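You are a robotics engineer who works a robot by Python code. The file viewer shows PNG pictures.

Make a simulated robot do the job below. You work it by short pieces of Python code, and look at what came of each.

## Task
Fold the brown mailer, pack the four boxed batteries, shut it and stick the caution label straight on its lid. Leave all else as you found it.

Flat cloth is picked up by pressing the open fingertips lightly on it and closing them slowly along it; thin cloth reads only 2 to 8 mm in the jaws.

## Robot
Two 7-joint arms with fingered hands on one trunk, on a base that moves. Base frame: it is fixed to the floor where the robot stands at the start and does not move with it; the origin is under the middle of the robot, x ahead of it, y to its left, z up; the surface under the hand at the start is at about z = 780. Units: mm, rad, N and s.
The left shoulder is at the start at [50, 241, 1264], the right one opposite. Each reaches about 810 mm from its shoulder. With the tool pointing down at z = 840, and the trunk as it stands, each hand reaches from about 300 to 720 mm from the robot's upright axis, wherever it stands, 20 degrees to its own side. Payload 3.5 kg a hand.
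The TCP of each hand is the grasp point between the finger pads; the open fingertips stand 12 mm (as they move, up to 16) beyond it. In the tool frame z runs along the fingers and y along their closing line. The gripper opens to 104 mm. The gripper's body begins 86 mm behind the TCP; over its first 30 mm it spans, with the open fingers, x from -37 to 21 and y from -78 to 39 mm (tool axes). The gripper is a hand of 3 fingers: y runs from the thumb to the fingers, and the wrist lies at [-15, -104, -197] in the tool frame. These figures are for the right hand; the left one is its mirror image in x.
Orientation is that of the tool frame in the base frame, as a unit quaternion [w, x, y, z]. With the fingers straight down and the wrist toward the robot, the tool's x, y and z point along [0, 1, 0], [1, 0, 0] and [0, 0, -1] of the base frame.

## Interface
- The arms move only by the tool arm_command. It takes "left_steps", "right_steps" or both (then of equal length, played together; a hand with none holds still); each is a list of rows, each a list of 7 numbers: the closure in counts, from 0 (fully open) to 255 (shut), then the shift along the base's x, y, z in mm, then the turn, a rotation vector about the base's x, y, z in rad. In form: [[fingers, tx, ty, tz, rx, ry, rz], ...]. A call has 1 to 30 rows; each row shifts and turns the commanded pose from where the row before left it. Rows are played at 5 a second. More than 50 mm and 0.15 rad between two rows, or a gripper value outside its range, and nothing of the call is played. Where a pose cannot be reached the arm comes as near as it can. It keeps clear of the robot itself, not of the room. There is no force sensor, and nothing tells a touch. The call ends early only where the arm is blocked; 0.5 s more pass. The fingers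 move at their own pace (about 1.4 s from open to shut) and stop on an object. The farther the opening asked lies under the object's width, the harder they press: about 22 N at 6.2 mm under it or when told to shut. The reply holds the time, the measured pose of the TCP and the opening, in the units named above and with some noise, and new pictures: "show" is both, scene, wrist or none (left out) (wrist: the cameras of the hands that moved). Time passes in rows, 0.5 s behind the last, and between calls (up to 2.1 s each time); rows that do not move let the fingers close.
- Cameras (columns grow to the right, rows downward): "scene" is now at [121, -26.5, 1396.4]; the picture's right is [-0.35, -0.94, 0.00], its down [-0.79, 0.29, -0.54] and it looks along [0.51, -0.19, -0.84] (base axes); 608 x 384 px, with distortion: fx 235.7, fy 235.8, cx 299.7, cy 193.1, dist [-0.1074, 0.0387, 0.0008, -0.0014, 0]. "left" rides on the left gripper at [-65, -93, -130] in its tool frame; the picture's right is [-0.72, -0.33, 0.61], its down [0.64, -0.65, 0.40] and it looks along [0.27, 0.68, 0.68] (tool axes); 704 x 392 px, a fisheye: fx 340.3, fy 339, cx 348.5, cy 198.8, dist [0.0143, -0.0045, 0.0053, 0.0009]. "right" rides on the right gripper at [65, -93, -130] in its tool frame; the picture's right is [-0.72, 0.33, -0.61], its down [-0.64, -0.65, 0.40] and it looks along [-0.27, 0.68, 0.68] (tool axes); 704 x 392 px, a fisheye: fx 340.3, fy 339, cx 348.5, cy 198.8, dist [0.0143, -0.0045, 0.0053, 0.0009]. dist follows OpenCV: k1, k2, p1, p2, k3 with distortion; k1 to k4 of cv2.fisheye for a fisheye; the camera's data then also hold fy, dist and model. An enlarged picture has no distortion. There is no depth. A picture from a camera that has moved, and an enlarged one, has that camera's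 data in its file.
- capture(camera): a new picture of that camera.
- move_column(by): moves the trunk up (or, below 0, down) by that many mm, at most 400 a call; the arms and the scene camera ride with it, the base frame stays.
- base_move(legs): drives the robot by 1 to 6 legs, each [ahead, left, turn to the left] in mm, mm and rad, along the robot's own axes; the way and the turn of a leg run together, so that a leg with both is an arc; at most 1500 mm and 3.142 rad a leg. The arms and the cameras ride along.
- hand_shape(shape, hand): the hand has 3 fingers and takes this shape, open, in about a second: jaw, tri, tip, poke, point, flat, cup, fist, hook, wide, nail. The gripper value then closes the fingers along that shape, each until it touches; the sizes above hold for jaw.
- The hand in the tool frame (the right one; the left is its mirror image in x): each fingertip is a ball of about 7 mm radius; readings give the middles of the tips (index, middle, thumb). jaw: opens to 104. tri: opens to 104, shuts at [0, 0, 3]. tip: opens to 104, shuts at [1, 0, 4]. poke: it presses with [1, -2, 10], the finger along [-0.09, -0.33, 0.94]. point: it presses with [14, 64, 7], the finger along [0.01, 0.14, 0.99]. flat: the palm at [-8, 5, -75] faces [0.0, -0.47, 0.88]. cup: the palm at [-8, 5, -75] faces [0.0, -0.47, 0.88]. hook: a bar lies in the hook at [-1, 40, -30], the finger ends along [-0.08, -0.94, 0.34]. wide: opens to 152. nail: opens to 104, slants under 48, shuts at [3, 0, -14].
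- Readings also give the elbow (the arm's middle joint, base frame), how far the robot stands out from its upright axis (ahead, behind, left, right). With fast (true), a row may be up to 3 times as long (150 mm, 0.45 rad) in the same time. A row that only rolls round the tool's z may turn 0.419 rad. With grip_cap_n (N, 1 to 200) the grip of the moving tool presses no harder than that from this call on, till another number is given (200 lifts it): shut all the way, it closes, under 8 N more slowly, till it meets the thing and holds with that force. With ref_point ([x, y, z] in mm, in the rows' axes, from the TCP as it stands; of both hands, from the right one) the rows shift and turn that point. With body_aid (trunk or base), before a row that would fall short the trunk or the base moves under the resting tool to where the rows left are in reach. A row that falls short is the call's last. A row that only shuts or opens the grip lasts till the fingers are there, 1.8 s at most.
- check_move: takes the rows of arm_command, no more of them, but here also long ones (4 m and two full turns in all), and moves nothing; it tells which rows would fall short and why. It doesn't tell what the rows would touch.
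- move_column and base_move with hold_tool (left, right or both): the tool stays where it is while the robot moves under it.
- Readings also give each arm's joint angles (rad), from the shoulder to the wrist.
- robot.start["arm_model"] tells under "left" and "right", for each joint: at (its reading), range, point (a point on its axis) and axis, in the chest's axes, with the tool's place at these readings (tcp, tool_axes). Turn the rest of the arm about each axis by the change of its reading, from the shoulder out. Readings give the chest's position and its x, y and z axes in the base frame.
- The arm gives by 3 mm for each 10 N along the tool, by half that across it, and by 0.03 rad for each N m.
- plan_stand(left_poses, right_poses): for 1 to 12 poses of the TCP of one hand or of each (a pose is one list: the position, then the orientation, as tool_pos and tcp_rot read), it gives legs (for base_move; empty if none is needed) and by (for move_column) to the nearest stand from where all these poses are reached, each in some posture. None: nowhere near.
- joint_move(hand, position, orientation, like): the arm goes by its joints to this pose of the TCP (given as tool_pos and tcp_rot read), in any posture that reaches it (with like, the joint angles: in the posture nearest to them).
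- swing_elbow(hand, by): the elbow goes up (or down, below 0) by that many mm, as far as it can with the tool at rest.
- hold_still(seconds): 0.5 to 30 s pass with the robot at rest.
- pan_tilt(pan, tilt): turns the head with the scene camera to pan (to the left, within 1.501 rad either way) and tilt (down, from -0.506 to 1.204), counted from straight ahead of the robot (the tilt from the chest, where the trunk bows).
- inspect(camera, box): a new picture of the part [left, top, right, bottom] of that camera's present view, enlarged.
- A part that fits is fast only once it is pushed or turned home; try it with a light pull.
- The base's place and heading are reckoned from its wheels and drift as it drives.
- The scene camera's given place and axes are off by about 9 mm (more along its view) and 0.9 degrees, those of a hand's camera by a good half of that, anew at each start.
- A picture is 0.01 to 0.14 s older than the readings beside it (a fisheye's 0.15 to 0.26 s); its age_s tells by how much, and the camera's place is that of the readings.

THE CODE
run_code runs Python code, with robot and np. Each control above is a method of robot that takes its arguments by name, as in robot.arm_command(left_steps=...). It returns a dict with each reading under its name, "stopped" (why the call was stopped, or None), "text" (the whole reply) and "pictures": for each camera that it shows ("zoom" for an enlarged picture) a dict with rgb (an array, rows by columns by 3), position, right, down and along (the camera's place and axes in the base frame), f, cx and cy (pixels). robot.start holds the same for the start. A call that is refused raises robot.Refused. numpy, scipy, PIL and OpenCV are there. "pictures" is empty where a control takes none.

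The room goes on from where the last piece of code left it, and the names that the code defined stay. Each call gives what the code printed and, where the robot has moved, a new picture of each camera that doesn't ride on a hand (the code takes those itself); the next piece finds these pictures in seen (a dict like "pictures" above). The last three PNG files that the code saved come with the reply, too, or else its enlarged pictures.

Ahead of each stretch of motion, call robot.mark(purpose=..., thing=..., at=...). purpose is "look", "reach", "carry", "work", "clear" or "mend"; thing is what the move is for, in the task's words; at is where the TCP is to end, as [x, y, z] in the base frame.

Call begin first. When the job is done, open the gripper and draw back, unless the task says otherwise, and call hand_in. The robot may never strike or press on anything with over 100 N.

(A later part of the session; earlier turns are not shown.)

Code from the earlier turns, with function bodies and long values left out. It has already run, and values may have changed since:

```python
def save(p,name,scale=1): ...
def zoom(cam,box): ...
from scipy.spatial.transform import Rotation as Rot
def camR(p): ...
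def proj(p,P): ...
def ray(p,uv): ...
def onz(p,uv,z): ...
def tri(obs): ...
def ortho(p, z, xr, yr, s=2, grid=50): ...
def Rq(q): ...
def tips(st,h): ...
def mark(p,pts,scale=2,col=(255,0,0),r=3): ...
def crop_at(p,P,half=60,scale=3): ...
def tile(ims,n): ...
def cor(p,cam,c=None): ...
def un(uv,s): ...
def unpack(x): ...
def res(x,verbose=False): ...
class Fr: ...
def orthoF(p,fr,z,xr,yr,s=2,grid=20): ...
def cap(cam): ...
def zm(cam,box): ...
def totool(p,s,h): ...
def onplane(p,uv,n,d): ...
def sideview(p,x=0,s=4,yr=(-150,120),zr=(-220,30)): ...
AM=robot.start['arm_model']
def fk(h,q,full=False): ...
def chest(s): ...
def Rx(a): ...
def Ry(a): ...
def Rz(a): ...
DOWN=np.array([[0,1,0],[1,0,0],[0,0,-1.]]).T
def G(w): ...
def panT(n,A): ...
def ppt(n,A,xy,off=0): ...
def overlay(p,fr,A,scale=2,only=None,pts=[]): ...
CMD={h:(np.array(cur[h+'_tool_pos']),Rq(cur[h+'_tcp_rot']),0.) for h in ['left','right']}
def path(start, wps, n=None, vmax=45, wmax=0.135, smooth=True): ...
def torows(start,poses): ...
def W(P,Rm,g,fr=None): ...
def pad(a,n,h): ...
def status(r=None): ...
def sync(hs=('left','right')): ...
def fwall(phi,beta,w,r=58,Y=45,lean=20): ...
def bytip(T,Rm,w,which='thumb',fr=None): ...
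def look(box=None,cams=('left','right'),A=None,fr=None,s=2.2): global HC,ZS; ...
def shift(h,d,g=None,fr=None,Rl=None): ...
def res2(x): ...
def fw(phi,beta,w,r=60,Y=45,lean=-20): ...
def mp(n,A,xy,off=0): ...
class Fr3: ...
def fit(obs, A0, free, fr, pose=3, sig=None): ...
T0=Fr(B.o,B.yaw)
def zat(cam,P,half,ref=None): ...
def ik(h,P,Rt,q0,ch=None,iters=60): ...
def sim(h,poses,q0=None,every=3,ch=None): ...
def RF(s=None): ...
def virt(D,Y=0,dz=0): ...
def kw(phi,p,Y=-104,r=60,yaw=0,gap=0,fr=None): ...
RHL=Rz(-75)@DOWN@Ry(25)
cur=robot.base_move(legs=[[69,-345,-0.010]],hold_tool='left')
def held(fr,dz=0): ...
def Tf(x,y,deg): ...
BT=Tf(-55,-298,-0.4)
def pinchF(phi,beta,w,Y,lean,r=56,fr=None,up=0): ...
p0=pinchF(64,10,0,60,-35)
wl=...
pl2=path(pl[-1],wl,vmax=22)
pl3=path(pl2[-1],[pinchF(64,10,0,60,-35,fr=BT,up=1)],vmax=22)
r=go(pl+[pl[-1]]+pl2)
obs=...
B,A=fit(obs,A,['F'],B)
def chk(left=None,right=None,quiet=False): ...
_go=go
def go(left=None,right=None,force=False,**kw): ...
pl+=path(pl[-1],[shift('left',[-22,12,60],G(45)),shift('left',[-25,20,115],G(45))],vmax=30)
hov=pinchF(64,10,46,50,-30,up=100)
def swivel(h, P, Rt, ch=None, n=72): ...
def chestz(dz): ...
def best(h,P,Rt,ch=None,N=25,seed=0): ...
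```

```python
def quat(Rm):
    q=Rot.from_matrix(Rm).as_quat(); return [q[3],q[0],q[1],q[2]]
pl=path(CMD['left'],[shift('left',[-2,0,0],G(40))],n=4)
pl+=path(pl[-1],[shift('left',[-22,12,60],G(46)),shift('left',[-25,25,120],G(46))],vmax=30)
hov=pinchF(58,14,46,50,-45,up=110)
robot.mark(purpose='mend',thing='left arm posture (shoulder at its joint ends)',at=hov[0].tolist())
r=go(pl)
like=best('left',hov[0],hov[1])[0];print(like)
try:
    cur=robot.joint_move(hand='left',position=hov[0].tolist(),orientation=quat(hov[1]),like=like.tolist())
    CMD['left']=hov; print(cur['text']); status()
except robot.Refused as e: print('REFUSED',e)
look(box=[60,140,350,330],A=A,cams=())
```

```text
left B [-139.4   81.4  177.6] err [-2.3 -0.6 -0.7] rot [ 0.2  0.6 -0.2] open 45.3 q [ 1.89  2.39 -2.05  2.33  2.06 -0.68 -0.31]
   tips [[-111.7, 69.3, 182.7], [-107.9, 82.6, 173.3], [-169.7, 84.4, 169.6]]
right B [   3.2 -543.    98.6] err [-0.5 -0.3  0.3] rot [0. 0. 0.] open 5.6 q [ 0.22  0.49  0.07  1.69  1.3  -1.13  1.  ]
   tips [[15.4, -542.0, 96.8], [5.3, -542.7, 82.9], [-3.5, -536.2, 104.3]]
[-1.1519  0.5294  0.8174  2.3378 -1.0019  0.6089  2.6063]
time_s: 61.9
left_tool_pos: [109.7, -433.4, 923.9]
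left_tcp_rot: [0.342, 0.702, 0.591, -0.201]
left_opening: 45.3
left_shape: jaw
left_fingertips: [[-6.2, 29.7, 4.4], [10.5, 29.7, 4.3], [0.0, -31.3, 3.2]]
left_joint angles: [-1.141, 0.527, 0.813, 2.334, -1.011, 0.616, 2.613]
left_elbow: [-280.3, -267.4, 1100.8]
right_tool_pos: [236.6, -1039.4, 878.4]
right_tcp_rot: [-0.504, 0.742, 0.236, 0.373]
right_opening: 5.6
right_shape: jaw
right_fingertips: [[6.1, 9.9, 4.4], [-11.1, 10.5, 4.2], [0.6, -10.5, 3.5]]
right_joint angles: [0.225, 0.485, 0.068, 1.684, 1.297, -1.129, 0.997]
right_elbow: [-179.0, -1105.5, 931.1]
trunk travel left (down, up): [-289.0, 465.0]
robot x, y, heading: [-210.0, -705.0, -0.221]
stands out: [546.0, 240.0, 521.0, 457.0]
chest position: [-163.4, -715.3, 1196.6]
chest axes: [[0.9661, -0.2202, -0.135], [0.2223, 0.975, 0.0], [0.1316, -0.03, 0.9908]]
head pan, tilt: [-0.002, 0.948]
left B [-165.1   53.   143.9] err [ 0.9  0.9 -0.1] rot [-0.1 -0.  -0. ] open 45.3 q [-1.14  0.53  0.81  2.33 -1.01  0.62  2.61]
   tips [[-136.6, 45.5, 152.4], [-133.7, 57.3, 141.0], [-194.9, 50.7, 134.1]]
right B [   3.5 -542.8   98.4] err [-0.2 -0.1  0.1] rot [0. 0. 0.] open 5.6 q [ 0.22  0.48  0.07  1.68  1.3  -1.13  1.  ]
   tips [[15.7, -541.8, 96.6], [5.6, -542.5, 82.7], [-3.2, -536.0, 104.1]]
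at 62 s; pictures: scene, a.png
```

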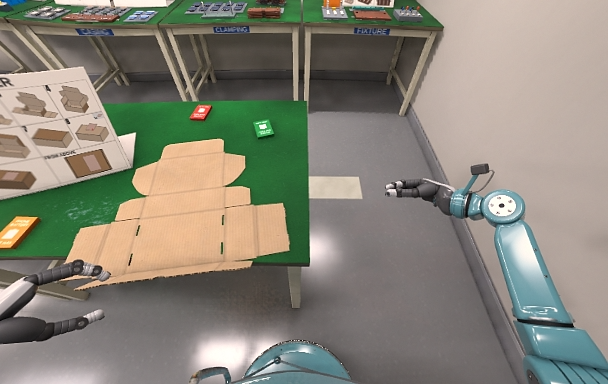

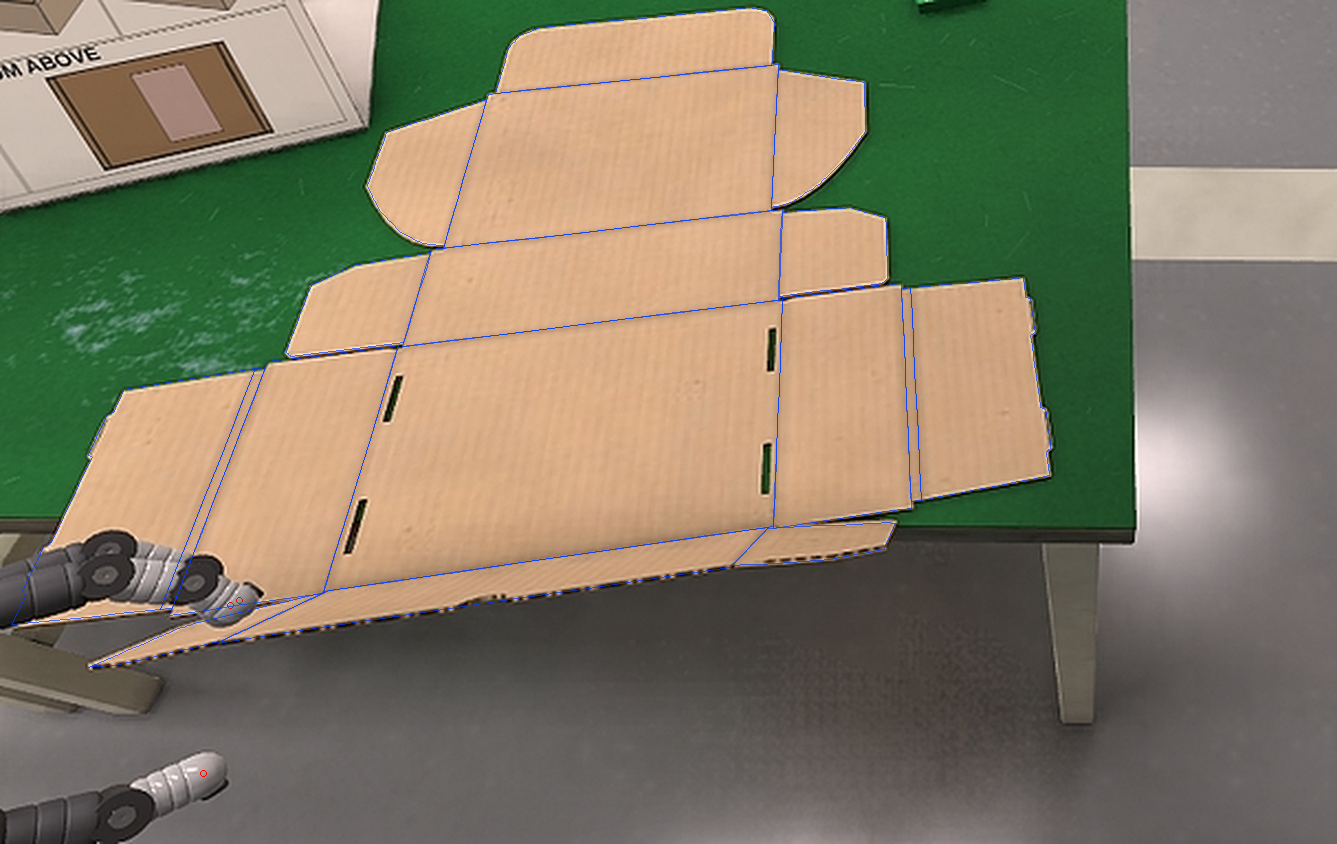

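```python
def seq(lean,Yp,yawc=-9):
    a=path(CMD['left'],[pinchF(56,22,40,Yp,lean,up=45),pinchF(56,24,36,Yp,lean,r=54)],vmax=30)
    a+=path(a[-1],[pinchF(56,24,0,Yp,lean,r=54)],n=4)
    def pp(fr):
        P,Rm,g=pinchF(60,20,0,Yp,lean,r=54,fr=fr,up=0); return (P,Rz(yawc)@Rm,g)
    b=path(a[-1],[pp(Tf(-58,-110,1)),pp(Tf(-60,-200,0))],vmax=22)
    c=path(b[-1],[pp(BT)],vmax=22)
    d=path(c[-1],[pinchF(62,10,40,Yp,-35,fr=BT,up=55),W([-45,25,120],Rz(-50)@DOWN@Ry(10),G(80),BT),W([-15,20,70],RHL,G(95),BT),W([-15,20,12],RHL,G(95),BT)])
    return a,b,c,d
for lean,Yp in [(-45,35),(-35,35),(-35,-30)]:
    a,b,c,d=seq(lean,Yp); print(lean,Yp,len(a),len(b),len(c),len(d)); chk(a+b+c); chk(a+b+c+d); sim('left',a+b+c+d,every=6)
```

```text
-45 35 8 7 5 16
20 rows: ['every row is in reach']
36 rows: ['left hand would fall short: row 18, 19, 20, 21, 22, 23, 24, 25, 26 (row 18: joint 4, 7 at its end (1 is at the shoulder); short by 16.0 mm and 0.07 rad; another posture of the arm reaches the last pose; with body_aid the robot looks for a place from which the rows are in reach)']
0 [-1.03  0.51  0.69  2.27 -1.04  0.6   2.51] err 0.000 reach 297
6 [-0.7   0.44  0.46  1.97 -1.03  0.66  2.24] err 0.000 reach 368
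12 [-0.65  0.63  0.2   2.1  -1.21  0.6   2.41] err 0.000 reach 338
18 [-0.48  0.58 -0.21  2.24 -1.96  0.38  2.99] err 0.000 reach 306
21 [-0.65 -0.2  -0.03  2.51 -2.55  1.08  3.  ] err 0.214 reach 235
22 [-0.63 -0.23 -0.08  2.51 -2.69  1.17  3.  ] err 0.344 reach 235
23 [-0.55 -0.2  -0.11  2.51 -2.76  1.28  2.98] err 0.374 reach 235
24 [-0.44 -0.17 -0.15  2.51 -2.83  1.39  2.96] err 0.356 reach 235
25 [-0.3  -0.07 -0.22  2.51 -2.86  1.48  3.  ] err 0.295 reach 235
26 [-0.16 -0.01 -0.28  2.51 -2.86  1.57  3.  ] err 0.211 reach 235
27 [-0.02  0.06 -0.35  2.51 -2.86  1.65  3.  ] err 0.123 reach 235
28 [ 0.1   0.12 -0.42  2.51 -2.86  1.7   3.  ] err 0.054 reach 235
29 [ 0.22  0.17 -0.49  2.47 -2.86  1.74  3.  ] err 0.022 reach 247
30 [ 0.3   0.19 -0.55  2.42 -2.86  1.77  2.95] err 0.001 reach 259
35 [ 0.2   0.4  -0.66  2.13 -2.77  1.14  2.49] err 0.000 reach 332
-35 35 8 7 5 16
20 rows: ['every row is in reach']
36 rows: ['left hand would fall short: row 18, 19, 20, 21, 22, 23, 24, 25, 26 (row 18: joint 4, 7 at its end (1 is at the shoulder); short by 24.0 mm and 0.087 rad; another posture of the arm reaches the last pose; with body_aid the robot looks for a place from which the rows are in reach)']
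0 [-1.09  0.53  0.69  2.33 -1.12  0.5   2.56] err 0.000 reach 282
6 [-0.8   0.49  0.43  2.12 -1.23  0.41  2.34] err 0.000 reach 334
12 [-0.75  0.78  0.13  2.24 -1.52  0.31  2.65] err 0.001 reach 305
18 [-0.55  0.28 -0.09  2.35 -2.3   0.63  3.  ] err 0.001 reach 278
21 [-0.66 -0.23 -0.05  2.51 -2.61  1.09  3.  ] err 0.267 reach 235
22 [-0.62 -0.23 -0.08  2.51 -2.7   1.19  3.  ] err 0.351 reach 235
23 [-0.54 -0.19 -0.12  2.51 -2.77  1.29  2.98] err 0.375 reach 235
24 [-0.42 -0.16 -0.16  2.51 -2.84  1.4   2.96] err 0.352 reach 235
25 [-0.28 -0.06 -0.23  2.51 -2.86  1.49  3.  ] err 0.287 reach 235
26 [-0.15  0.   -0.29  2.51 -2.86  1.58  3.  ] err 0.203 reach 235
27 [-0.01  0.06 -0.35  2.51 -2.86  1.65  3.  ] err 0.116 reach 235
28 [ 0.11  0.12 -0.42  2.51 -2.86  1.7   3.  ] err 0.053 reach 235
29 [ 0.23  0.17 -0.5   2.46 -2.86  1.74  3.  ] err 0.020 reach 248
30 [ 0.3   0.19 -0.54  2.42 -2.86  1.76  2.94] err 0.001 reach 259
35 [ 0.19  0.4  -0.65  2.13 -2.77  1.15  2.48] err 0.000 reach 332
-35 -30 10 7 5 16
22 rows: ['every row is in reach']
38 rows: ["left hand would fall short: row 18, 19, 20, 21, 22, 23, 24, 25 (row 18: the arm would meet the robot's body; short by 31.0 mm and 0.087 rad; another posture of the arm reaches the last pose; with body_aid the robot looks for a place from which the rows are in reach)"]
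0 [-1.15  0.55  0.69  2.42 -1.15  0.44  2.64] err 0.001 reach 260
2 [-1.15  0.86  0.38  2.46 -1.1  -0.09  2.43] err 0.082 reach 250
6 [-0.83  0.81  0.07  2.24 -1.24 -0.09  2.41] err 0.000 reach 305
12 [-0.65  1.13 -0.2   2.28 -1.13 -0.13  2.39] err 0.000 reach 296
18 [ 0.02  0.96 -0.98  2.35 -0.6  -0.55  1.73] err 0.000 reach 277
23 [ 0.12  0.68 -1.13  2.51 -0.4  -1.13  1.49] err 0.112 reach 235
24 [ 0.19  0.68 -1.14  2.51 -0.3  -1.22  1.39] err 0.196 reach 235
25 [ 0.28  0.69 -1.14  2.51 -0.18 -1.28  1.28] err 0.240 reach 235
26 [ 0.38  0.7  -1.13  2.51 -0.05 -1.32  1.17] err 0.245 reach 235
27 [ 0.49  0.71 -1.12  2.51  0.08 -1.35  1.07] err 0.211 reach 235
28 [ 0.59  0.72 -1.12  2.51  0.21 -1.38  0.96] err 0.146 reach 235
29 [ 0.68  0.72 -1.12  2.51  0.33 -1.39  0.85] err 0.063 reach 235
30 [ 0.77  0.71 -1.13  2.5   0.42 -1.41  0.74] err 0.000 reach 238
36 [ 0.89  0.74 -1.36  2.25  0.41 -1.03  0.07] err 0.000 reach 303
37 [ 0.81  0.72 -1.39  2.13  0.31 -0.92  0.06] err 0.000 reach 332
at 62 s; pictures: scene
```

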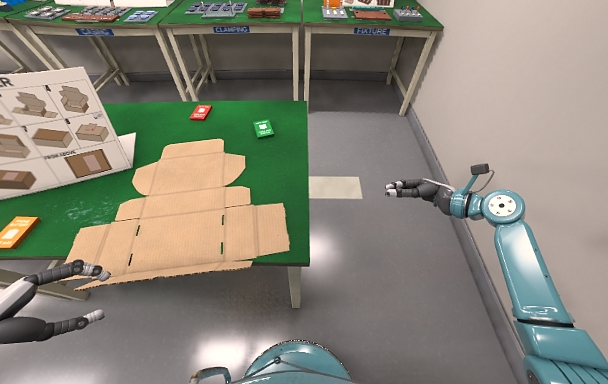

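```python
def seq(lean0,lean,Yp,yawc=-9):
    a=path(CMD['left'],[pinchF(56,18,40,Yp,lean0,up=50),pinchF(56,20,36,Yp,lean0,r=54)],vmax=30)
    a+=path(a[-1],[pinchF(56,20,0,Yp,lean0,r=54)],n=4)
    def pp(fr):
        P,Rm,g=pinchF(60,16,0,Yp,lean0,r=54,fr=fr,up=0); return (P,Rz(yawc)@Rm,g)
    b=path(a[-1],[pp(Tf(-58,-110,1)),pp(Tf(-60,-200,0))],vmax=22)
    c=path(b[-1],[pp(BT)],vmax=22)
    RH=DOWN@Ry(lean)
    d=path(c[-1],[pinchF(62,10,40,Yp+40,lean,fr=BT,up=48),W([-45,Yp+30,98],RH,G(50),BT),W([-5,0,50],RH,G(50),BT),W([-5,-10,12],RH,G(50),BT)])
    e=path(d[-1],[W([30,120,120],RH,G(50),BT),W([30,120,60],Rz(-90)@DOWN,G(50),BT)])
    return a,b,c,d,e
for lean0,lean,Yp in [(-45,-48,35),(-35,-48,35),(-35,-48,20),(-28,-48,35),(-40,-48,-25)]:
    a,b,c,d,e=seq(lean0,lean,Yp); print(lean0,lean,Yp,len(a),len(b),len(c),len(d),len(e)); chk(a+b+c+d); chk(a+b+c+d+e); sim('left',a+b+c+d,every=8)
```

```text
-45 -48 35 8 7 5 8 21
28 rows: ["left hand would fall short: row 23, 24, 25, 26 (row 23: the arm would meet the robot's body; short by 6.0 mm and 0.035 rad; another posture of the arm reaches the last pose; with body_aid the robot looks for a place from which the rows are in reach)"]
49 rows: ["left hand would fall short: row 14, 15, 16, 17, 18, 19, 20, 21, 22, 23, 24, 25 (row 14: the arm would meet the robot's body; short by 8.0 mm and 0.035 rad; another posture of the arm reaches the last pose; with body_aid the robot looks for a place from which the rows are in reach)"]
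0 [-1.05  0.54  0.69  2.28 -1.05  0.57  2.55] err 0.000 reach 295
8 [-0.73  0.59  0.4   2.02 -1.08  0.62  2.38] err 0.000 reach 359
16 [-0.52  0.69 -0.11  2.24 -1.81  0.39  3.  ] err 0.001 reach 306
23 [-0.17 -0.4   0.4   2.41 -2.38  1.59  3.  ] err 0.030 reach 263
24 [-0.04 -0.4   0.37  2.33 -2.53  1.64  3.  ] err 0.133 reach 284
25 [-0.04 -0.4   0.26  2.22 -2.6   1.5   3.  ] err 0.150 reach 311
26 [-0.06 -0.4   0.18  2.09 -2.62  1.35  3.  ] err 0.123 reach 341
27 [-0.09 -0.4   0.15  1.97 -2.58  1.21  3.  ] err 0.007 reach 369
-35 -48 35 8 7 5 8 21
28 rows: ["left hand would fall short: row 23, 24, 25, 26 (row 23: the arm would meet the robot's body; short by 5.0 mm and 0.052 rad; another posture of the arm reaches the last pose; with body_aid the robot looks for a place from which the rows are in reach)"]
49 rows: ["left hand would fall short: row 14, 15, 16, 17, 18, 19, 20, 21, 22, 23, 24, 25 (row 14: the arm would meet the robot's body; short by 9.0 mm and 0.07 rad; another posture of the arm reaches the last pose; with body_aid the robot looks for a place from which the rows are in reach)"]
0 [-1.12  0.57  0.7   2.35 -1.15  0.47  2.61] err 0.000 reach 279
8 [-0.85  0.7   0.37  2.16 -1.3   0.35  2.53] err 0.000 reach 324
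16 [-0.56  0.31  0.05  2.36 -2.17  0.75  3.  ] err 0.001 reach 276
23 [-0.17 -0.4   0.4   2.41 -2.38  1.59  3.  ] err 0.030 reach 263
24 [-0.04 -0.4   0.37  2.33 -2.53  1.64  3.  ] err 0.133 reach 284
25 [-0.04 -0.4   0.26  2.22 -2.6   1.5   3.  ] err 0.150 reach 311
26 [-0.06 -0.4   0.18  2.09 -2.62  1.35  3.  ] err 0.123 reach 341
27 [-0.09 -0.4   0.15  1.97 -2.58  1.21  3.  ] err 0.007 reach 369
-35 -48 20 8 7 5 8 21
28 rows: ["left hand would fall short: row 23, 24, 25, 26 (row 23: the arm would meet the robot's body; short by 5.0 mm and 0.052 rad; another posture of the arm reaches the last pose; with body_aid the robot looks for a place from which the rows are in reach)"]
49 rows: ["left hand would fall short: row 14, 15, 16, 17, 18, 19, 20, 21, 22, 23, 24, 25 (row 14: the arm would meet the robot's body; short by 10.0 mm and 0.07 rad; another posture of the arm reaches the last pose; with body_aid the robot looks for a place from which the rows are in reach)"]
0 [-1.13  0.58  0.68  2.37 -1.17  0.43  2.64] err 0.000 reach 272
8 [-0.86  0.74  0.31  2.19 -1.37  0.26  2.61] err 0.000 reach 317
16 [-0.55  0.25  0.02  2.37 -2.23  0.78  3.  ] err 0.001 reach 273
23 [-0.25 -0.4   0.33  2.43 -2.39  1.53  3.  ] err 0.032 reach 257
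24 [-0.07 -0.4   0.32  2.34 -2.55  1.62  3.  ] err 0.158 reach 280
25 [-0.05 -0.4   0.24  2.22 -2.61  1.49  3.  ] err 0.163 reach 310
26 [-0.07 -0.4   0.18  2.09 -2.62  1.34  3.  ] err 0.121 reach 341
27 [-0.09 -0.4   0.15  1.97 -2.58  1.21  3.  ] err 0.007 reach 369
-28 -48 35 8 7 5 8 21
28 rows: ["left hand would fall short: row 24, 25, 26 (row 24: the arm would meet the robot's body; short by 41.0 mm and 0.087 rad; another posture of the arm reaches the last pose; with body_aid the robot looks for a place from which the rows are in reach)"]
49 rows: ["left hand would fall short: row 15, 16, 17, 18, 19, 20, 21, 22, 23, 24, 25 (row 15: the arm would meet the robot's body; short by 41.0 mm and 0.087 rad; another posture of the arm reaches the last pose; with body_aid the robot looks for a place from which the rows are in reach)"]
0 [-1.15  0.57  0.71  2.39 -1.26  0.42  2.7 ] err 0.001 reach 267
8 [-0.85  0.62  0.38  2.25 -1.8   0.36  2.91] err 0.000 reach 302
16 [-0.57  0.19  0.05  2.43 -2.38  0.83  3.  ] err 0.001 reach 257
24 [-0.04 -0.4   0.39  2.34 -2.51  1.66  3.  ] err 0.125 reach 280
25 [-0.04 -0.4   0.28  2.24 -2.59  1.52  3.  ] err 0.150 reach 306
26 [-0.06 -0.4   0.19  2.1  -2.62  1.36  3.  ] err 0.128 reach 339
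27 [-0.09 -0.4   0.15  1.97 -2.58  1.21  3.  ] err 0.007 reach 369
-40 -48 -25 9 7 5 8 21
29 rows: ["left hand would fall short: row 23, 24, 25, 26, 27 (row 23: the arm would meet the robot's body; short by 4.0 mm and 0.017 rad; another posture of the arm reaches the last pose; with body_aid the robot looks for a place from which the rows are in reach)"]
50 rows: ["left hand would fall short: row 14, 15, 16, 17, 18, 19, 20, 21, 22, 23, 24, 25 (row 14: the arm would meet the robot's body; short by 6.0 mm and 0.017 rad; another posture of the arm reaches the last pose; with body_aid the robot looks for a place from which the rows are in reach)"]
0 [-1.15  0.57  0.67  2.41 -1.16  0.43  2.66] err 0.001 reach 262
8 [-0.8   0.7   0.18  2.2  -1.39  0.15  2.63] err 0.000 reach 316
16 [-0.52  0.25 -0.04  2.33 -2.19  0.74  3.  ] err 0.001 reach 284
24 [-0.41 -0.4   0.1   2.46 -2.5   1.35  3.  ] err 0.050 reach 249
25 [-0.18 -0.4   0.15  2.36 -2.64  1.5   3.  ] err 0.227 reach 275
26 [-0.08 -0.4   0.18  2.23 -2.66  1.46  3.  ] err 0.211 reach 308
27 [-0.07 -0.4   0.18  2.08 -2.62  1.34  3.  ] err 0.114 reach 343
28 [-0.09 -0.4   0.15  1.97 -2.58  1.21  3.  ] err 0.007 reach 369
at 62 s; pictures: scene
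```

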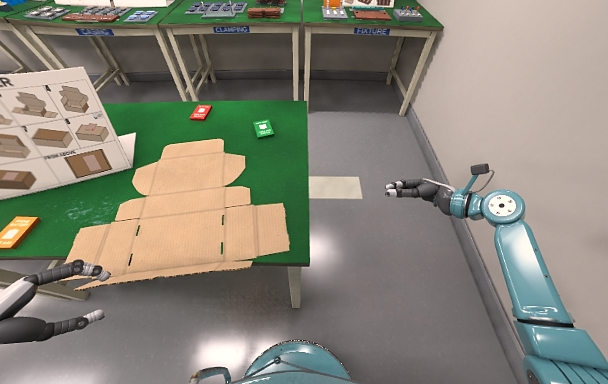

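```python
hov=pinchF(56,16,40,35,-42,up=92)
q,e=ik('left',hov[0],hov[1],[-0.9,0.7,0.6,2.24,1.87,-0.6,-0.33]);print(q,e)
assert e<0.01 and q[5]<0
robot.mark(purpose='mend',thing='left wrist posture (joint 7 near its end)',at=hov[0].tolist())
cur=robot.joint_move(hand='left',position=hov[0].tolist(),orientation=quat(hov[1]),like=q.tolist())
CMD['left']=(hov[0],hov[1],CMD['left'][2]); status()
for lean0,lean,Yp in [(-42,-48,35),(-42,-52,35)]:
    a,b,c,d,e=seq(lean0,lean,Yp); print(lean0,lean,Yp,len(a),len(b),len(c),len(d),len(e)); chk(a+b+c+d); chk(a+b+c+d+e); sim('left',a+b+c+d,every=4)
look(box=[60,140,350,330],A=A,cams=())
```

```text
[-1.0448  0.4496  0.7241  2.3609  1.919  -0.6083 -0.4689] 5.8074343690663686e-06
left B [-159.5   35.8  126. ] err [ 1.4 -1.2 -0. ] rot [ 0.   0.1 -0.2] open 45.3 q [-1.01  0.42  0.74  2.36  1.88 -0.65 -0.43]
   tips [[-131.2, 28.2, 135.0], [-128.1, 40.7, 124.3], [-188.9, 33.8, 115.2]]
right B [   3.6 -542.8   98.4] err [-0.1 -0.1  0.1] rot [0. 0. 0.] open 5.6 q [ 0.22  0.48  0.07  1.69  1.3  -1.13  1.  ]
   tips [[15.8, -541.8, 96.6], [5.7, -542.5, 82.7], [-3.1, -536.0, 104.1]]
-42 -48 35 8 7 5 8 21
28 rows: ['every row is in reach']
49 rows: ['every row is in reach']
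0 [-0.94  0.43  0.66  2.3   1.86 -0.64 -0.48] err 0.000 reach 290
4 [-0.71  0.42  0.49  2.06  1.87 -0.64 -0.66] err 0.000 reach 349
8 [-0.7   0.49  0.45  2.07  1.85 -0.68 -0.64] err 0.000 reach 346
12 [-0.64  0.59  0.23  2.18  1.65 -0.63 -0.46] err 0.000 reach 320
16 [-0.54  0.5  -0.01  2.28  1.19 -0.58 -0.14] err 0.000 reach 295
20 [-0.58  0.35 -0.04  2.41  0.95 -0.69  0.05] err 0.000 reach 261
24 [-0.15  0.26 -0.05  2.33  0.77 -1.13  0.53] err 0.000 reach 282
27 [-0.07  0.11 -0.24  1.97  0.62 -0.89  0.4 ] err 0.000 reach 369
-42 -52 35 8 7 5 8 21
28 rows: ['every row is in reach']
49 rows: ['every row is in reach']
0 [-0.94  0.43  0.66  2.3   1.86 -0.64 -0.48] err 0.000 reach 290
4 [-0.71  0.42  0.49  2.06  1.87 -0.64 -0.66] err 0.000 reach 349
8 [-0.7   0.49  0.45  2.07  1.85 -0.68 -0.64] err 0.000 reach 346
12 [-0.64  0.59  0.23  2.18  1.65 -0.63 -0.46] err 0.000 reach 320
16 [-0.54  0.5  -0.01  2.28  1.19 -0.58 -0.14] err 0.000 reach 295
20 [-0.57  0.38 -0.04  2.4   1.   -0.66  0.03] err 0.000 reach 266
24 [-0.17  0.31 -0.05  2.3   0.86 -1.04  0.53] err 0.000 reach 291
27 [-0.07  0.15 -0.25  1.94  0.73 -0.82  0.39] err 0.000 reach 376
at 66 s; pictures: scene, a.png
```

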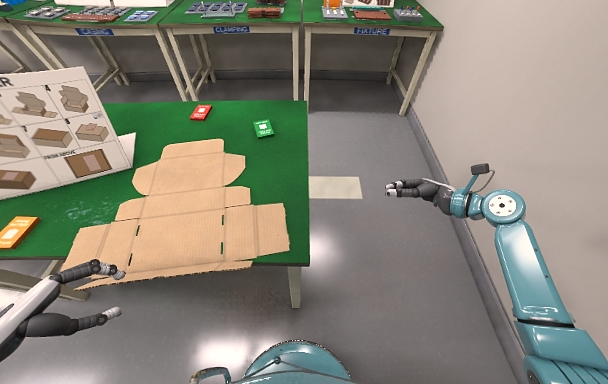

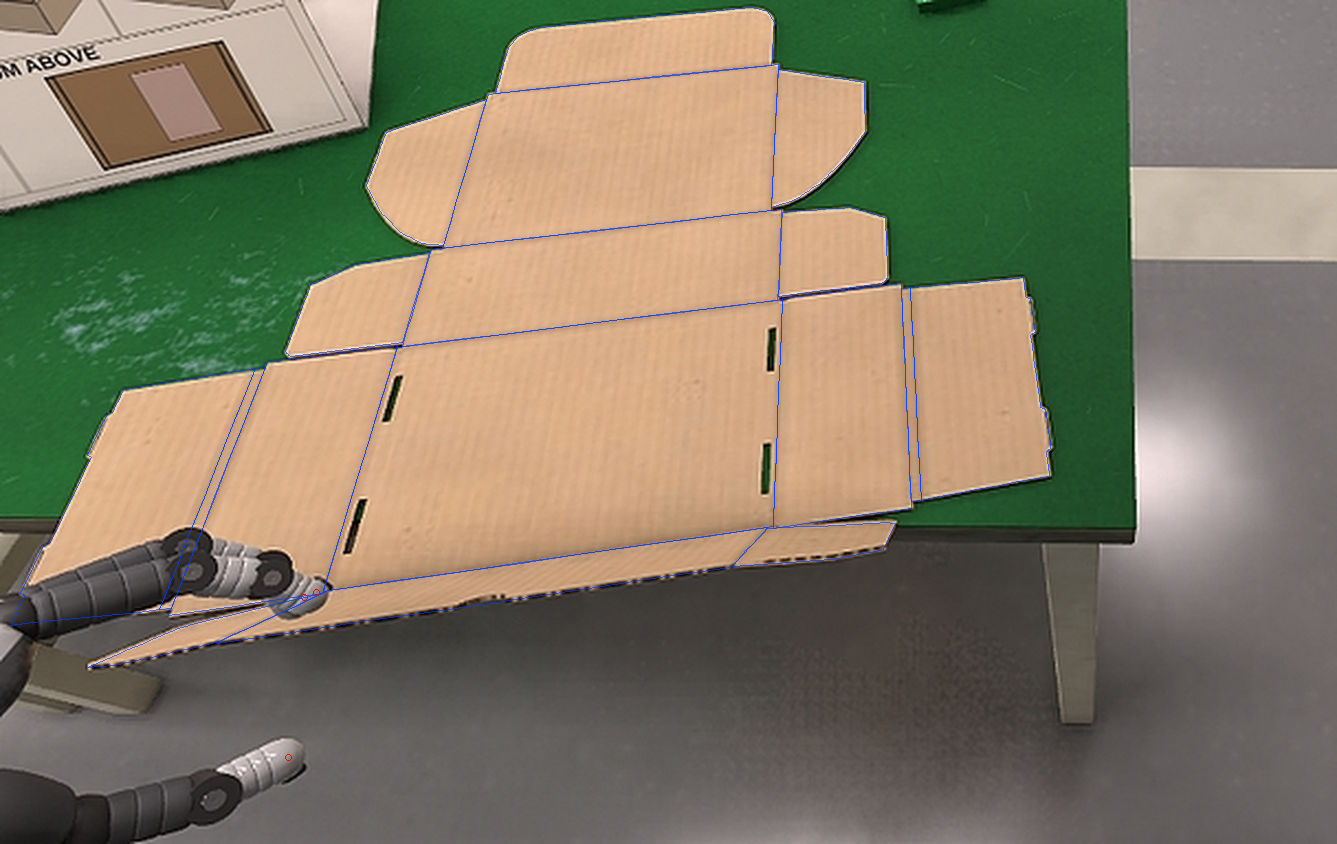

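```python
def pp(fr,yawc=0,phi=58,beta=28):
    P,Rm,g=pinchF(phi,beta,0,35,-42,r=54,fr=fr); return (P,Rz(yawc)@Rm,g)
a=path(CMD['left'],[pinchF(56,26,40,35,-42,up=45),pinchF(56,30,34,35,-42,r=54)],vmax=30)
a+=path(a[-1],[pinchF(56,30,0,35,-42,r=54)],n=4)
b=path(a[-1],[pp(Tf(-58,-110,1),-3),pp(Tf(-60,-210,0),-5)],vmax=22)
c=path(b[-1],[pp(BT,-5)],vmax=22)
assert chk(a+b+c)
robot.mark(purpose='carry',thing='brown mailer (slide it to the table corner)',at=c[-1][0].tolist())
r=go(a+[a[-1]]+b)
look(box=[130,120,420,310],A=A,fr=Tf(-60,-210,0),cams=())
```

```text
20 rows: ['every row is in reach']
left B [-143.7 -115.2   48.8] err [-1.3 -0.6 -0.2] rot [-0.1  0.1  0.2] open 6.1 q [-0.64  0.22  0.2   2.19  1.64 -0.7  -0.82]
   tips [[-137.6, -120.6, 51.7], [-131.8, -110.1, 45.9], [-148.4, -115.2, 45.8]]
right B [   3.5 -543.    98.4] err [-0.2 -0.3  0.1] rot [0. 0. 0.] open 5.6 q [ 0.22  0.49  0.07  1.69  1.3  -1.13  1.  ]
   tips [[15.7, -542.0, 96.6], [5.6, -542.7, 82.7], [-3.2, -536.2, 104.1]]
at 73 s; pictures: scene, a.png
```

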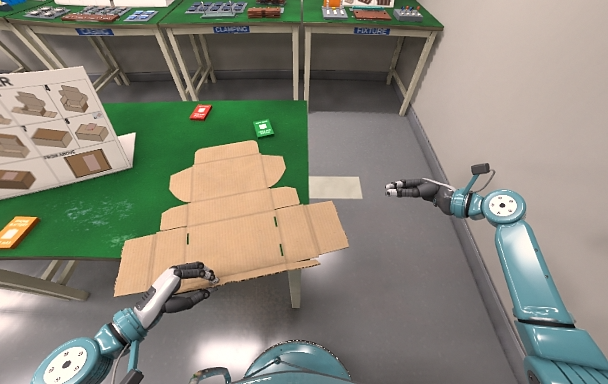

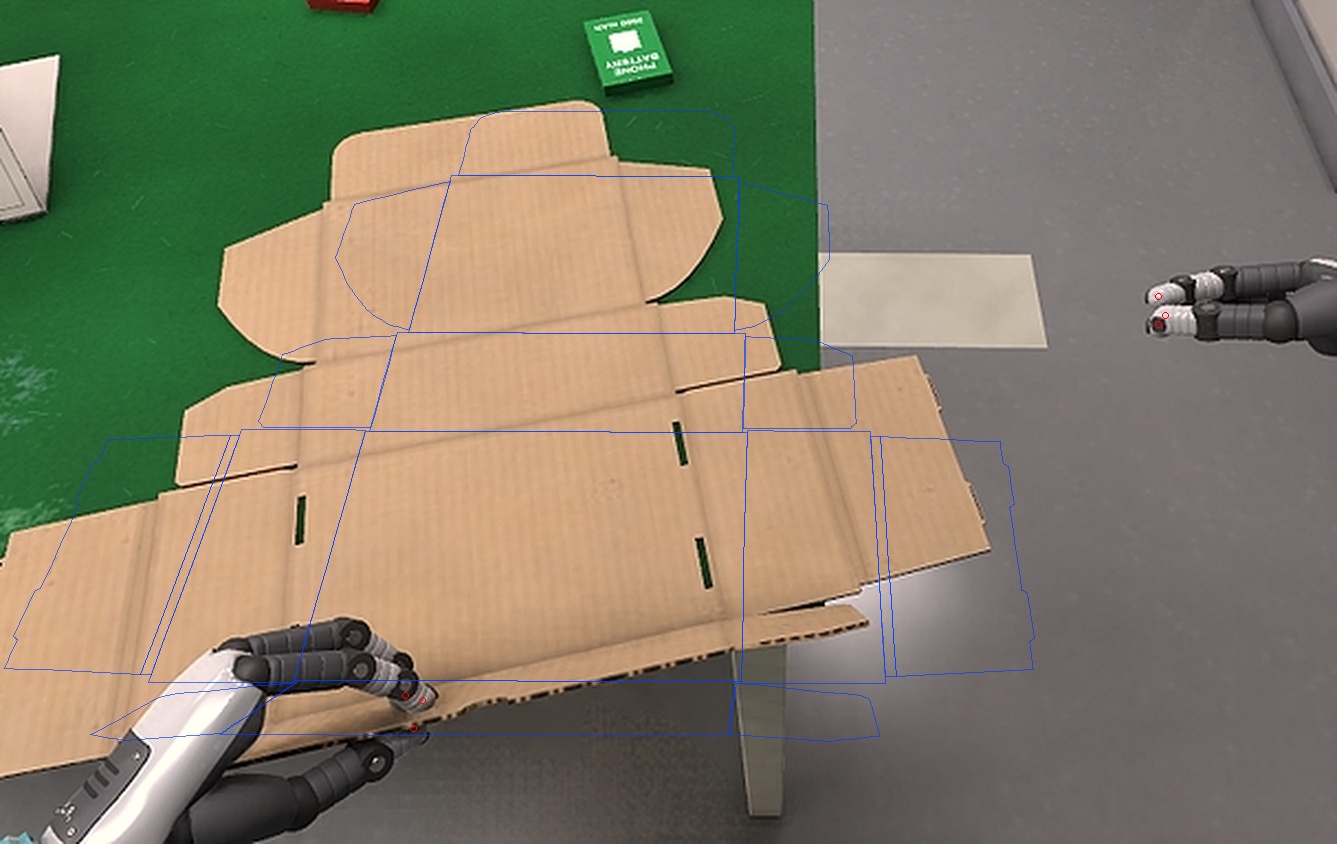

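```python
obs=[(ZS,2.2,'iR',(-71.5,-283),(990,549)),(ZS,2.2,'iR',(71.5,-283),(916,356)),(ZS,2.2,'dL',(274.5,179),(225,247)),(ZS,2.2,'dR',(274.5,-179),(711,170)),(ZS,2.2,'base',(41,115.5),(300,520)),(ZS,2.2,'base',(-41,-115.5),(704,563)),(ZS,2.2,'F',(-155,-119),(731,650))]
B,A=fit(obs,A,['F'],B)
print('battery corner',T0.l(onz(ZS,un((604,94),2.2),780)),T0.l(onz(ZS,un((673,83),2.2),780)),'tuck corner',T0.l(B.w(mp('tuck',A,(376,-92)))),'pinch',T0.l(CMD['left'][0]),B.l(CMD['left'][0]))
P0,R0_,_=CMD['left']
def pt(x,y,yaw): return (T0.w([x,y,T0.l(P0)[2]]),Rz(yaw)@R0_,255)
c=path(CMD['left'],[pt(-178,-185,-12),pt(-178,-215,-20),pt(-174,-245,-22)],vmax=12,wmax=0.08)
robot.mark(purpose='carry',thing='brown mailer (slide it to the table corner)',at=c[-1][0].tolist())
r=go(c)
look(box=[150,120,440,310],A=A,fr=Tf(-60,-290,-3),cams=())
```

```text
res [0.5 0.7 1.9 1.4 0.6 0.6 0.6]
pose in T [ -56.4 -186.2    0. ] yaw 13.2 pitch,roll [0. 0.] {'F': 60.2, 'eFR': -5.6, 'eFL': -5.5}
battery corner [ 338.4358 -206.0288    0.    ] [ 352.4083 -262.1873    0.    ] tuck corner [ 328.39   -189.7592    1.2   ] pinch [-167.1623 -172.9926   48.9631] [-104.8444   38.1912   48.9631]
left B [-128.4  -30.1   50.2] err [-0.5  0.2  1.2] rot [-0.1  0.   0.1] open 4.4 q [-0.42  0.36 -0.01  2.12  1.57 -0.87 -0.75]
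   tips [[-130.8, -38.9, 55.5], [-115.5, -32.3, 45.1], [-132.7, -27.9, 48.3]]
right B [   7.1 -400.3   98.4] err [-0.1 -0.2  0.1] rot [0. 0. 0.] open 5.6 q [ 0.22  0.49  0.07  1.69  1.3  -1.13  1.  ]
   tips [[19.4, -400.2, 96.6], [9.2, -400.1, 82.7], [1.0, -393.0, 104.1]]
at 75 s; pictures: scene, a.png
```

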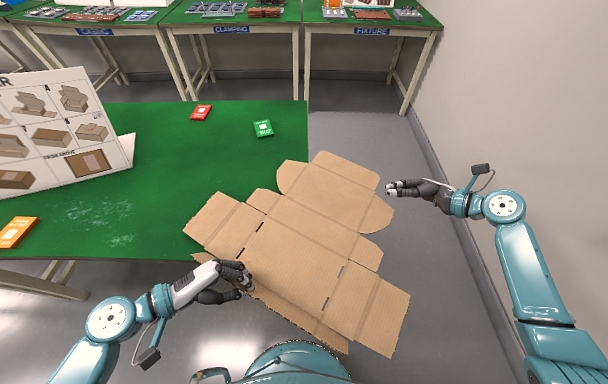

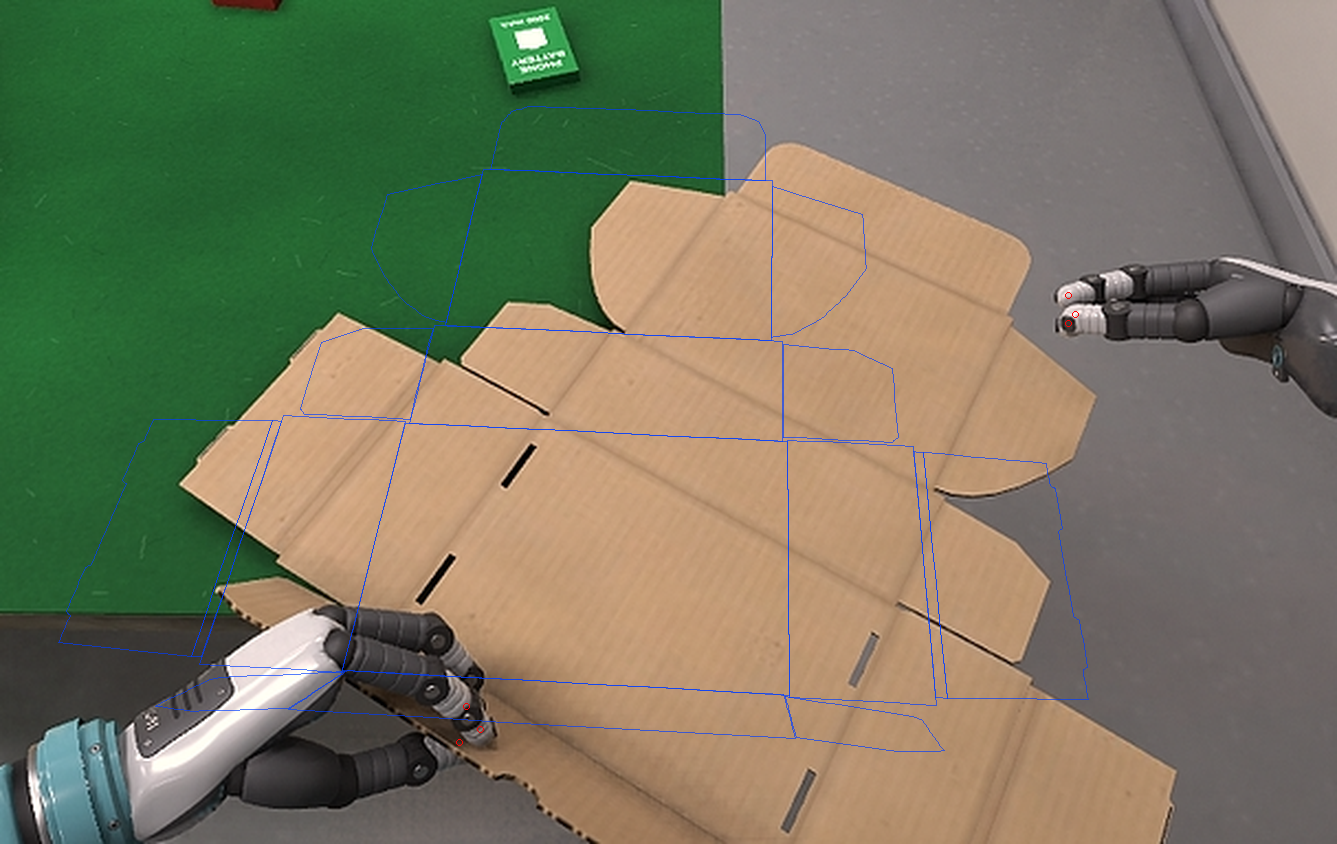

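```python
Zq=zm('scene',[160,130,440,375]); Lq=cap('left'); Rq_=cap('right')
save(Zq,'a.png',2.2);save(Lq,'b.png',1.9);save(Rq_,'c.png',1.9);print(cur['left_fingertips'])
```

```text
[[-8.1, 5.9, 3.4], [11.5, 7.6, 2.8], [-1.1, -5.0, 0.3]]
at 75 s; pictures: a.png, b.png, c.png
```

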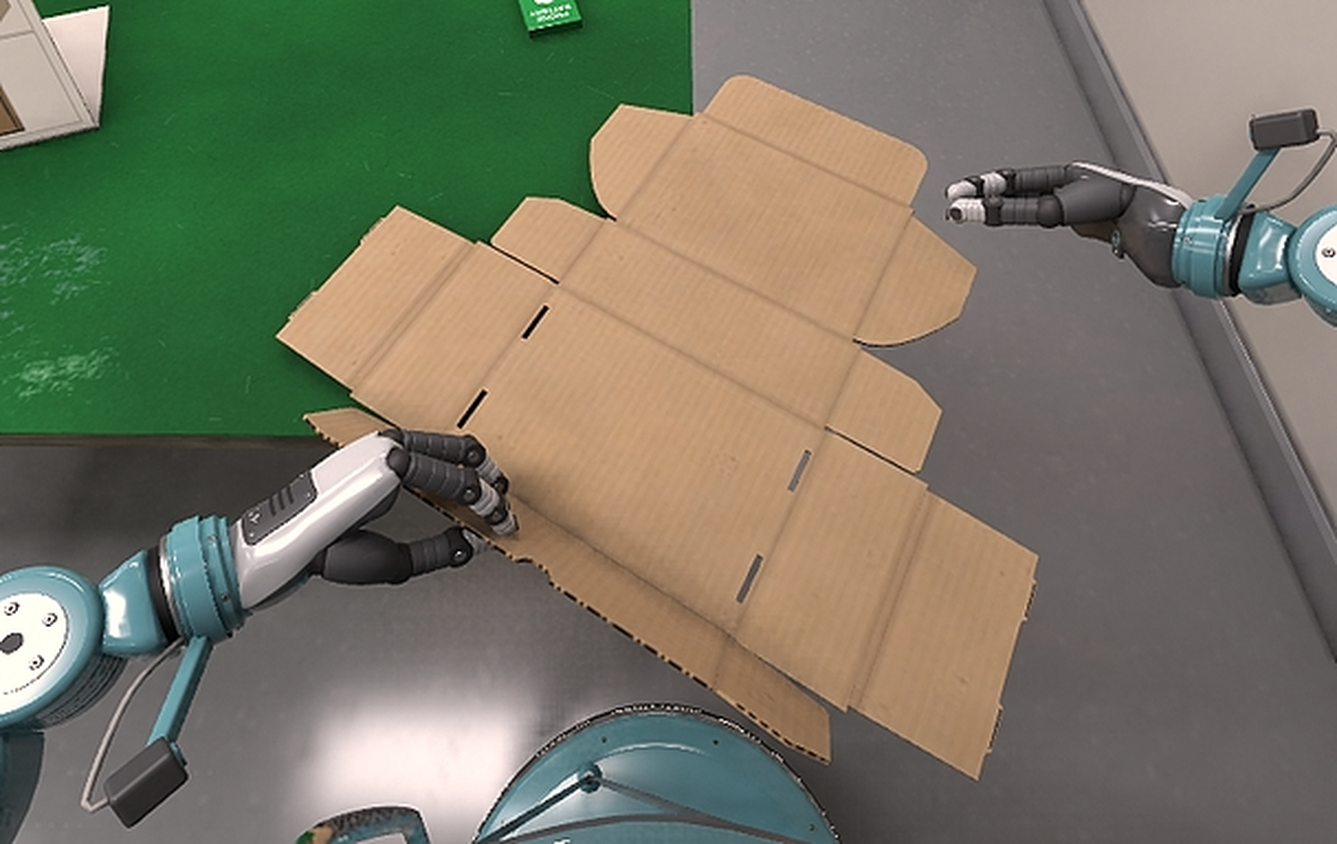

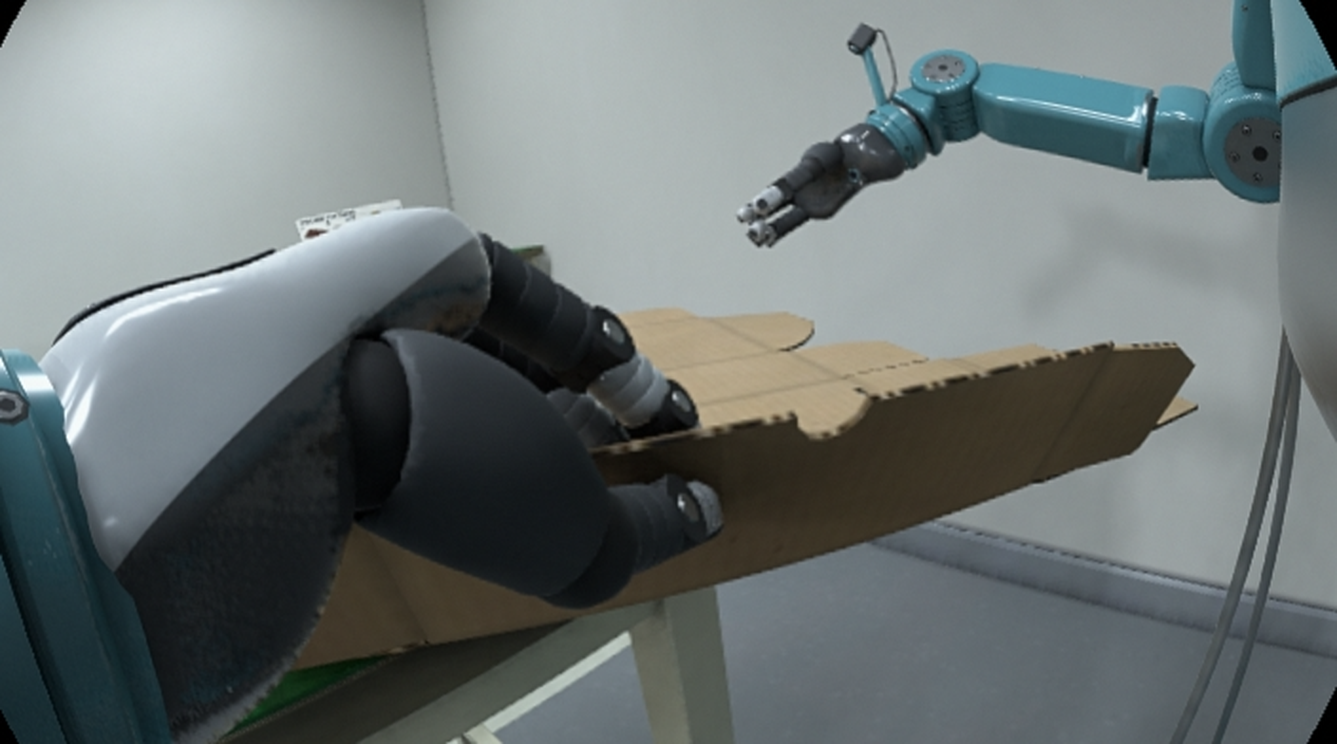

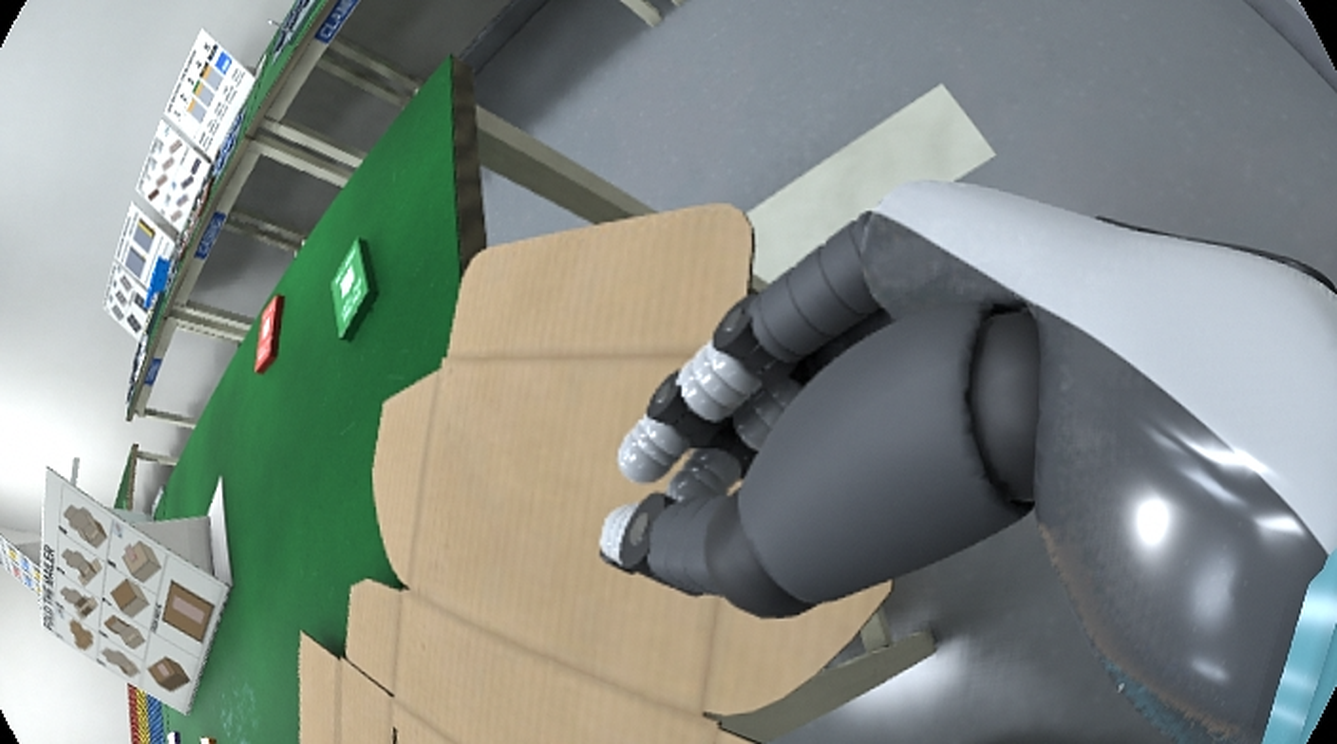

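```python
obs=[(Zq,2.2,'iR',(-71.5,-283),(978,779)),(Zq,2.2,'iR',(71.5,-283),(1038,555)),(Zq,2.2,'iL',(71.5,283),(397,206)),(Zq,2.2,'iL',(-71.5,283),(276,335)),(Zq,2.2,'dL',(274.5,179),(621,104)),(Zq,2.2,'dR',(274.5,-179),(977,268)),
(Zq,2.2,'base',(41,115.5),(536,322)),(Zq,2.2,'base',(-41,-115.5),(750,578)),(Zq,2.2,'base',(41,-115.5),(800,470)),(Zq,2.2,'base',(-41,115.5),(472,409)),(Zq,2.2,'F',(-155,-119),(717,692)),
(Lq,1.9,'F',(-155,-119),(1112,343)),(Lq,1.9,'F',(-155,12),(793,415)),(Lq,1.9,'iR',(-71.5,-283),(1198,406)),(Rq_,1.9,'dL',(274.5,179),(384,402)),(Rq_,1.9,'iL',(71.5,283),(301,631)),(Rq_,1.9,'lid',(155.5,-111.5),(706,715))]
B,A=fit(obs,A,['F','K'],Tf(-100,-330,-33),pose=6)
save(overlay(Zq,B,A,2.2),'a.png');status()
print('corner of table in blank',B.l(T0.w([-102,-375,0])),B.l(T0.w([250,-375,0])))
```

```text
res [0.5 0.5 1.  2.1 1.7 0.5 0.3 0.3 0.2 0.7 2.3 3.  1.6 3.8 5.6 7.6 3.4]
pose in T [-102.5 -329.8    1.1] yaw -29.4 pitch,roll [-2.1  3.1] {'F': 63.2, 'eFR': -5.6, 'eFL': -5.5, 'K': -1.0}
left B [-102.6   41.4   50.6] err [-0.5 -0.1  1.3] rot [-0.1 -0.   0.1] open 4.4 q [-0.42  0.36 -0.01  2.12  1.57 -0.87 -0.75]
   tips [[-98.2, 33.6, 56.2], [-91.8, 48.2, 44.8], [-107.3, 40.1, 49.0]]
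right B [ 249.2 -137.    96.1] err [ 0.1 -0.2  0.1] rot [0. 0. 0.] open 5.6 q [ 0.22  0.49  0.07  1.69  1.3  -1.13  1.  ]
   tips [[258.2, -128.8, 93.6], [250.2, -136.3, 80.3], [240.0, -135.5, 102.1]]
corner of table in blank [ 22.5587 -39.2425   0.2541] [329.0278 132.6953 -20.1935]
at 75 s; pictures: a.png
```

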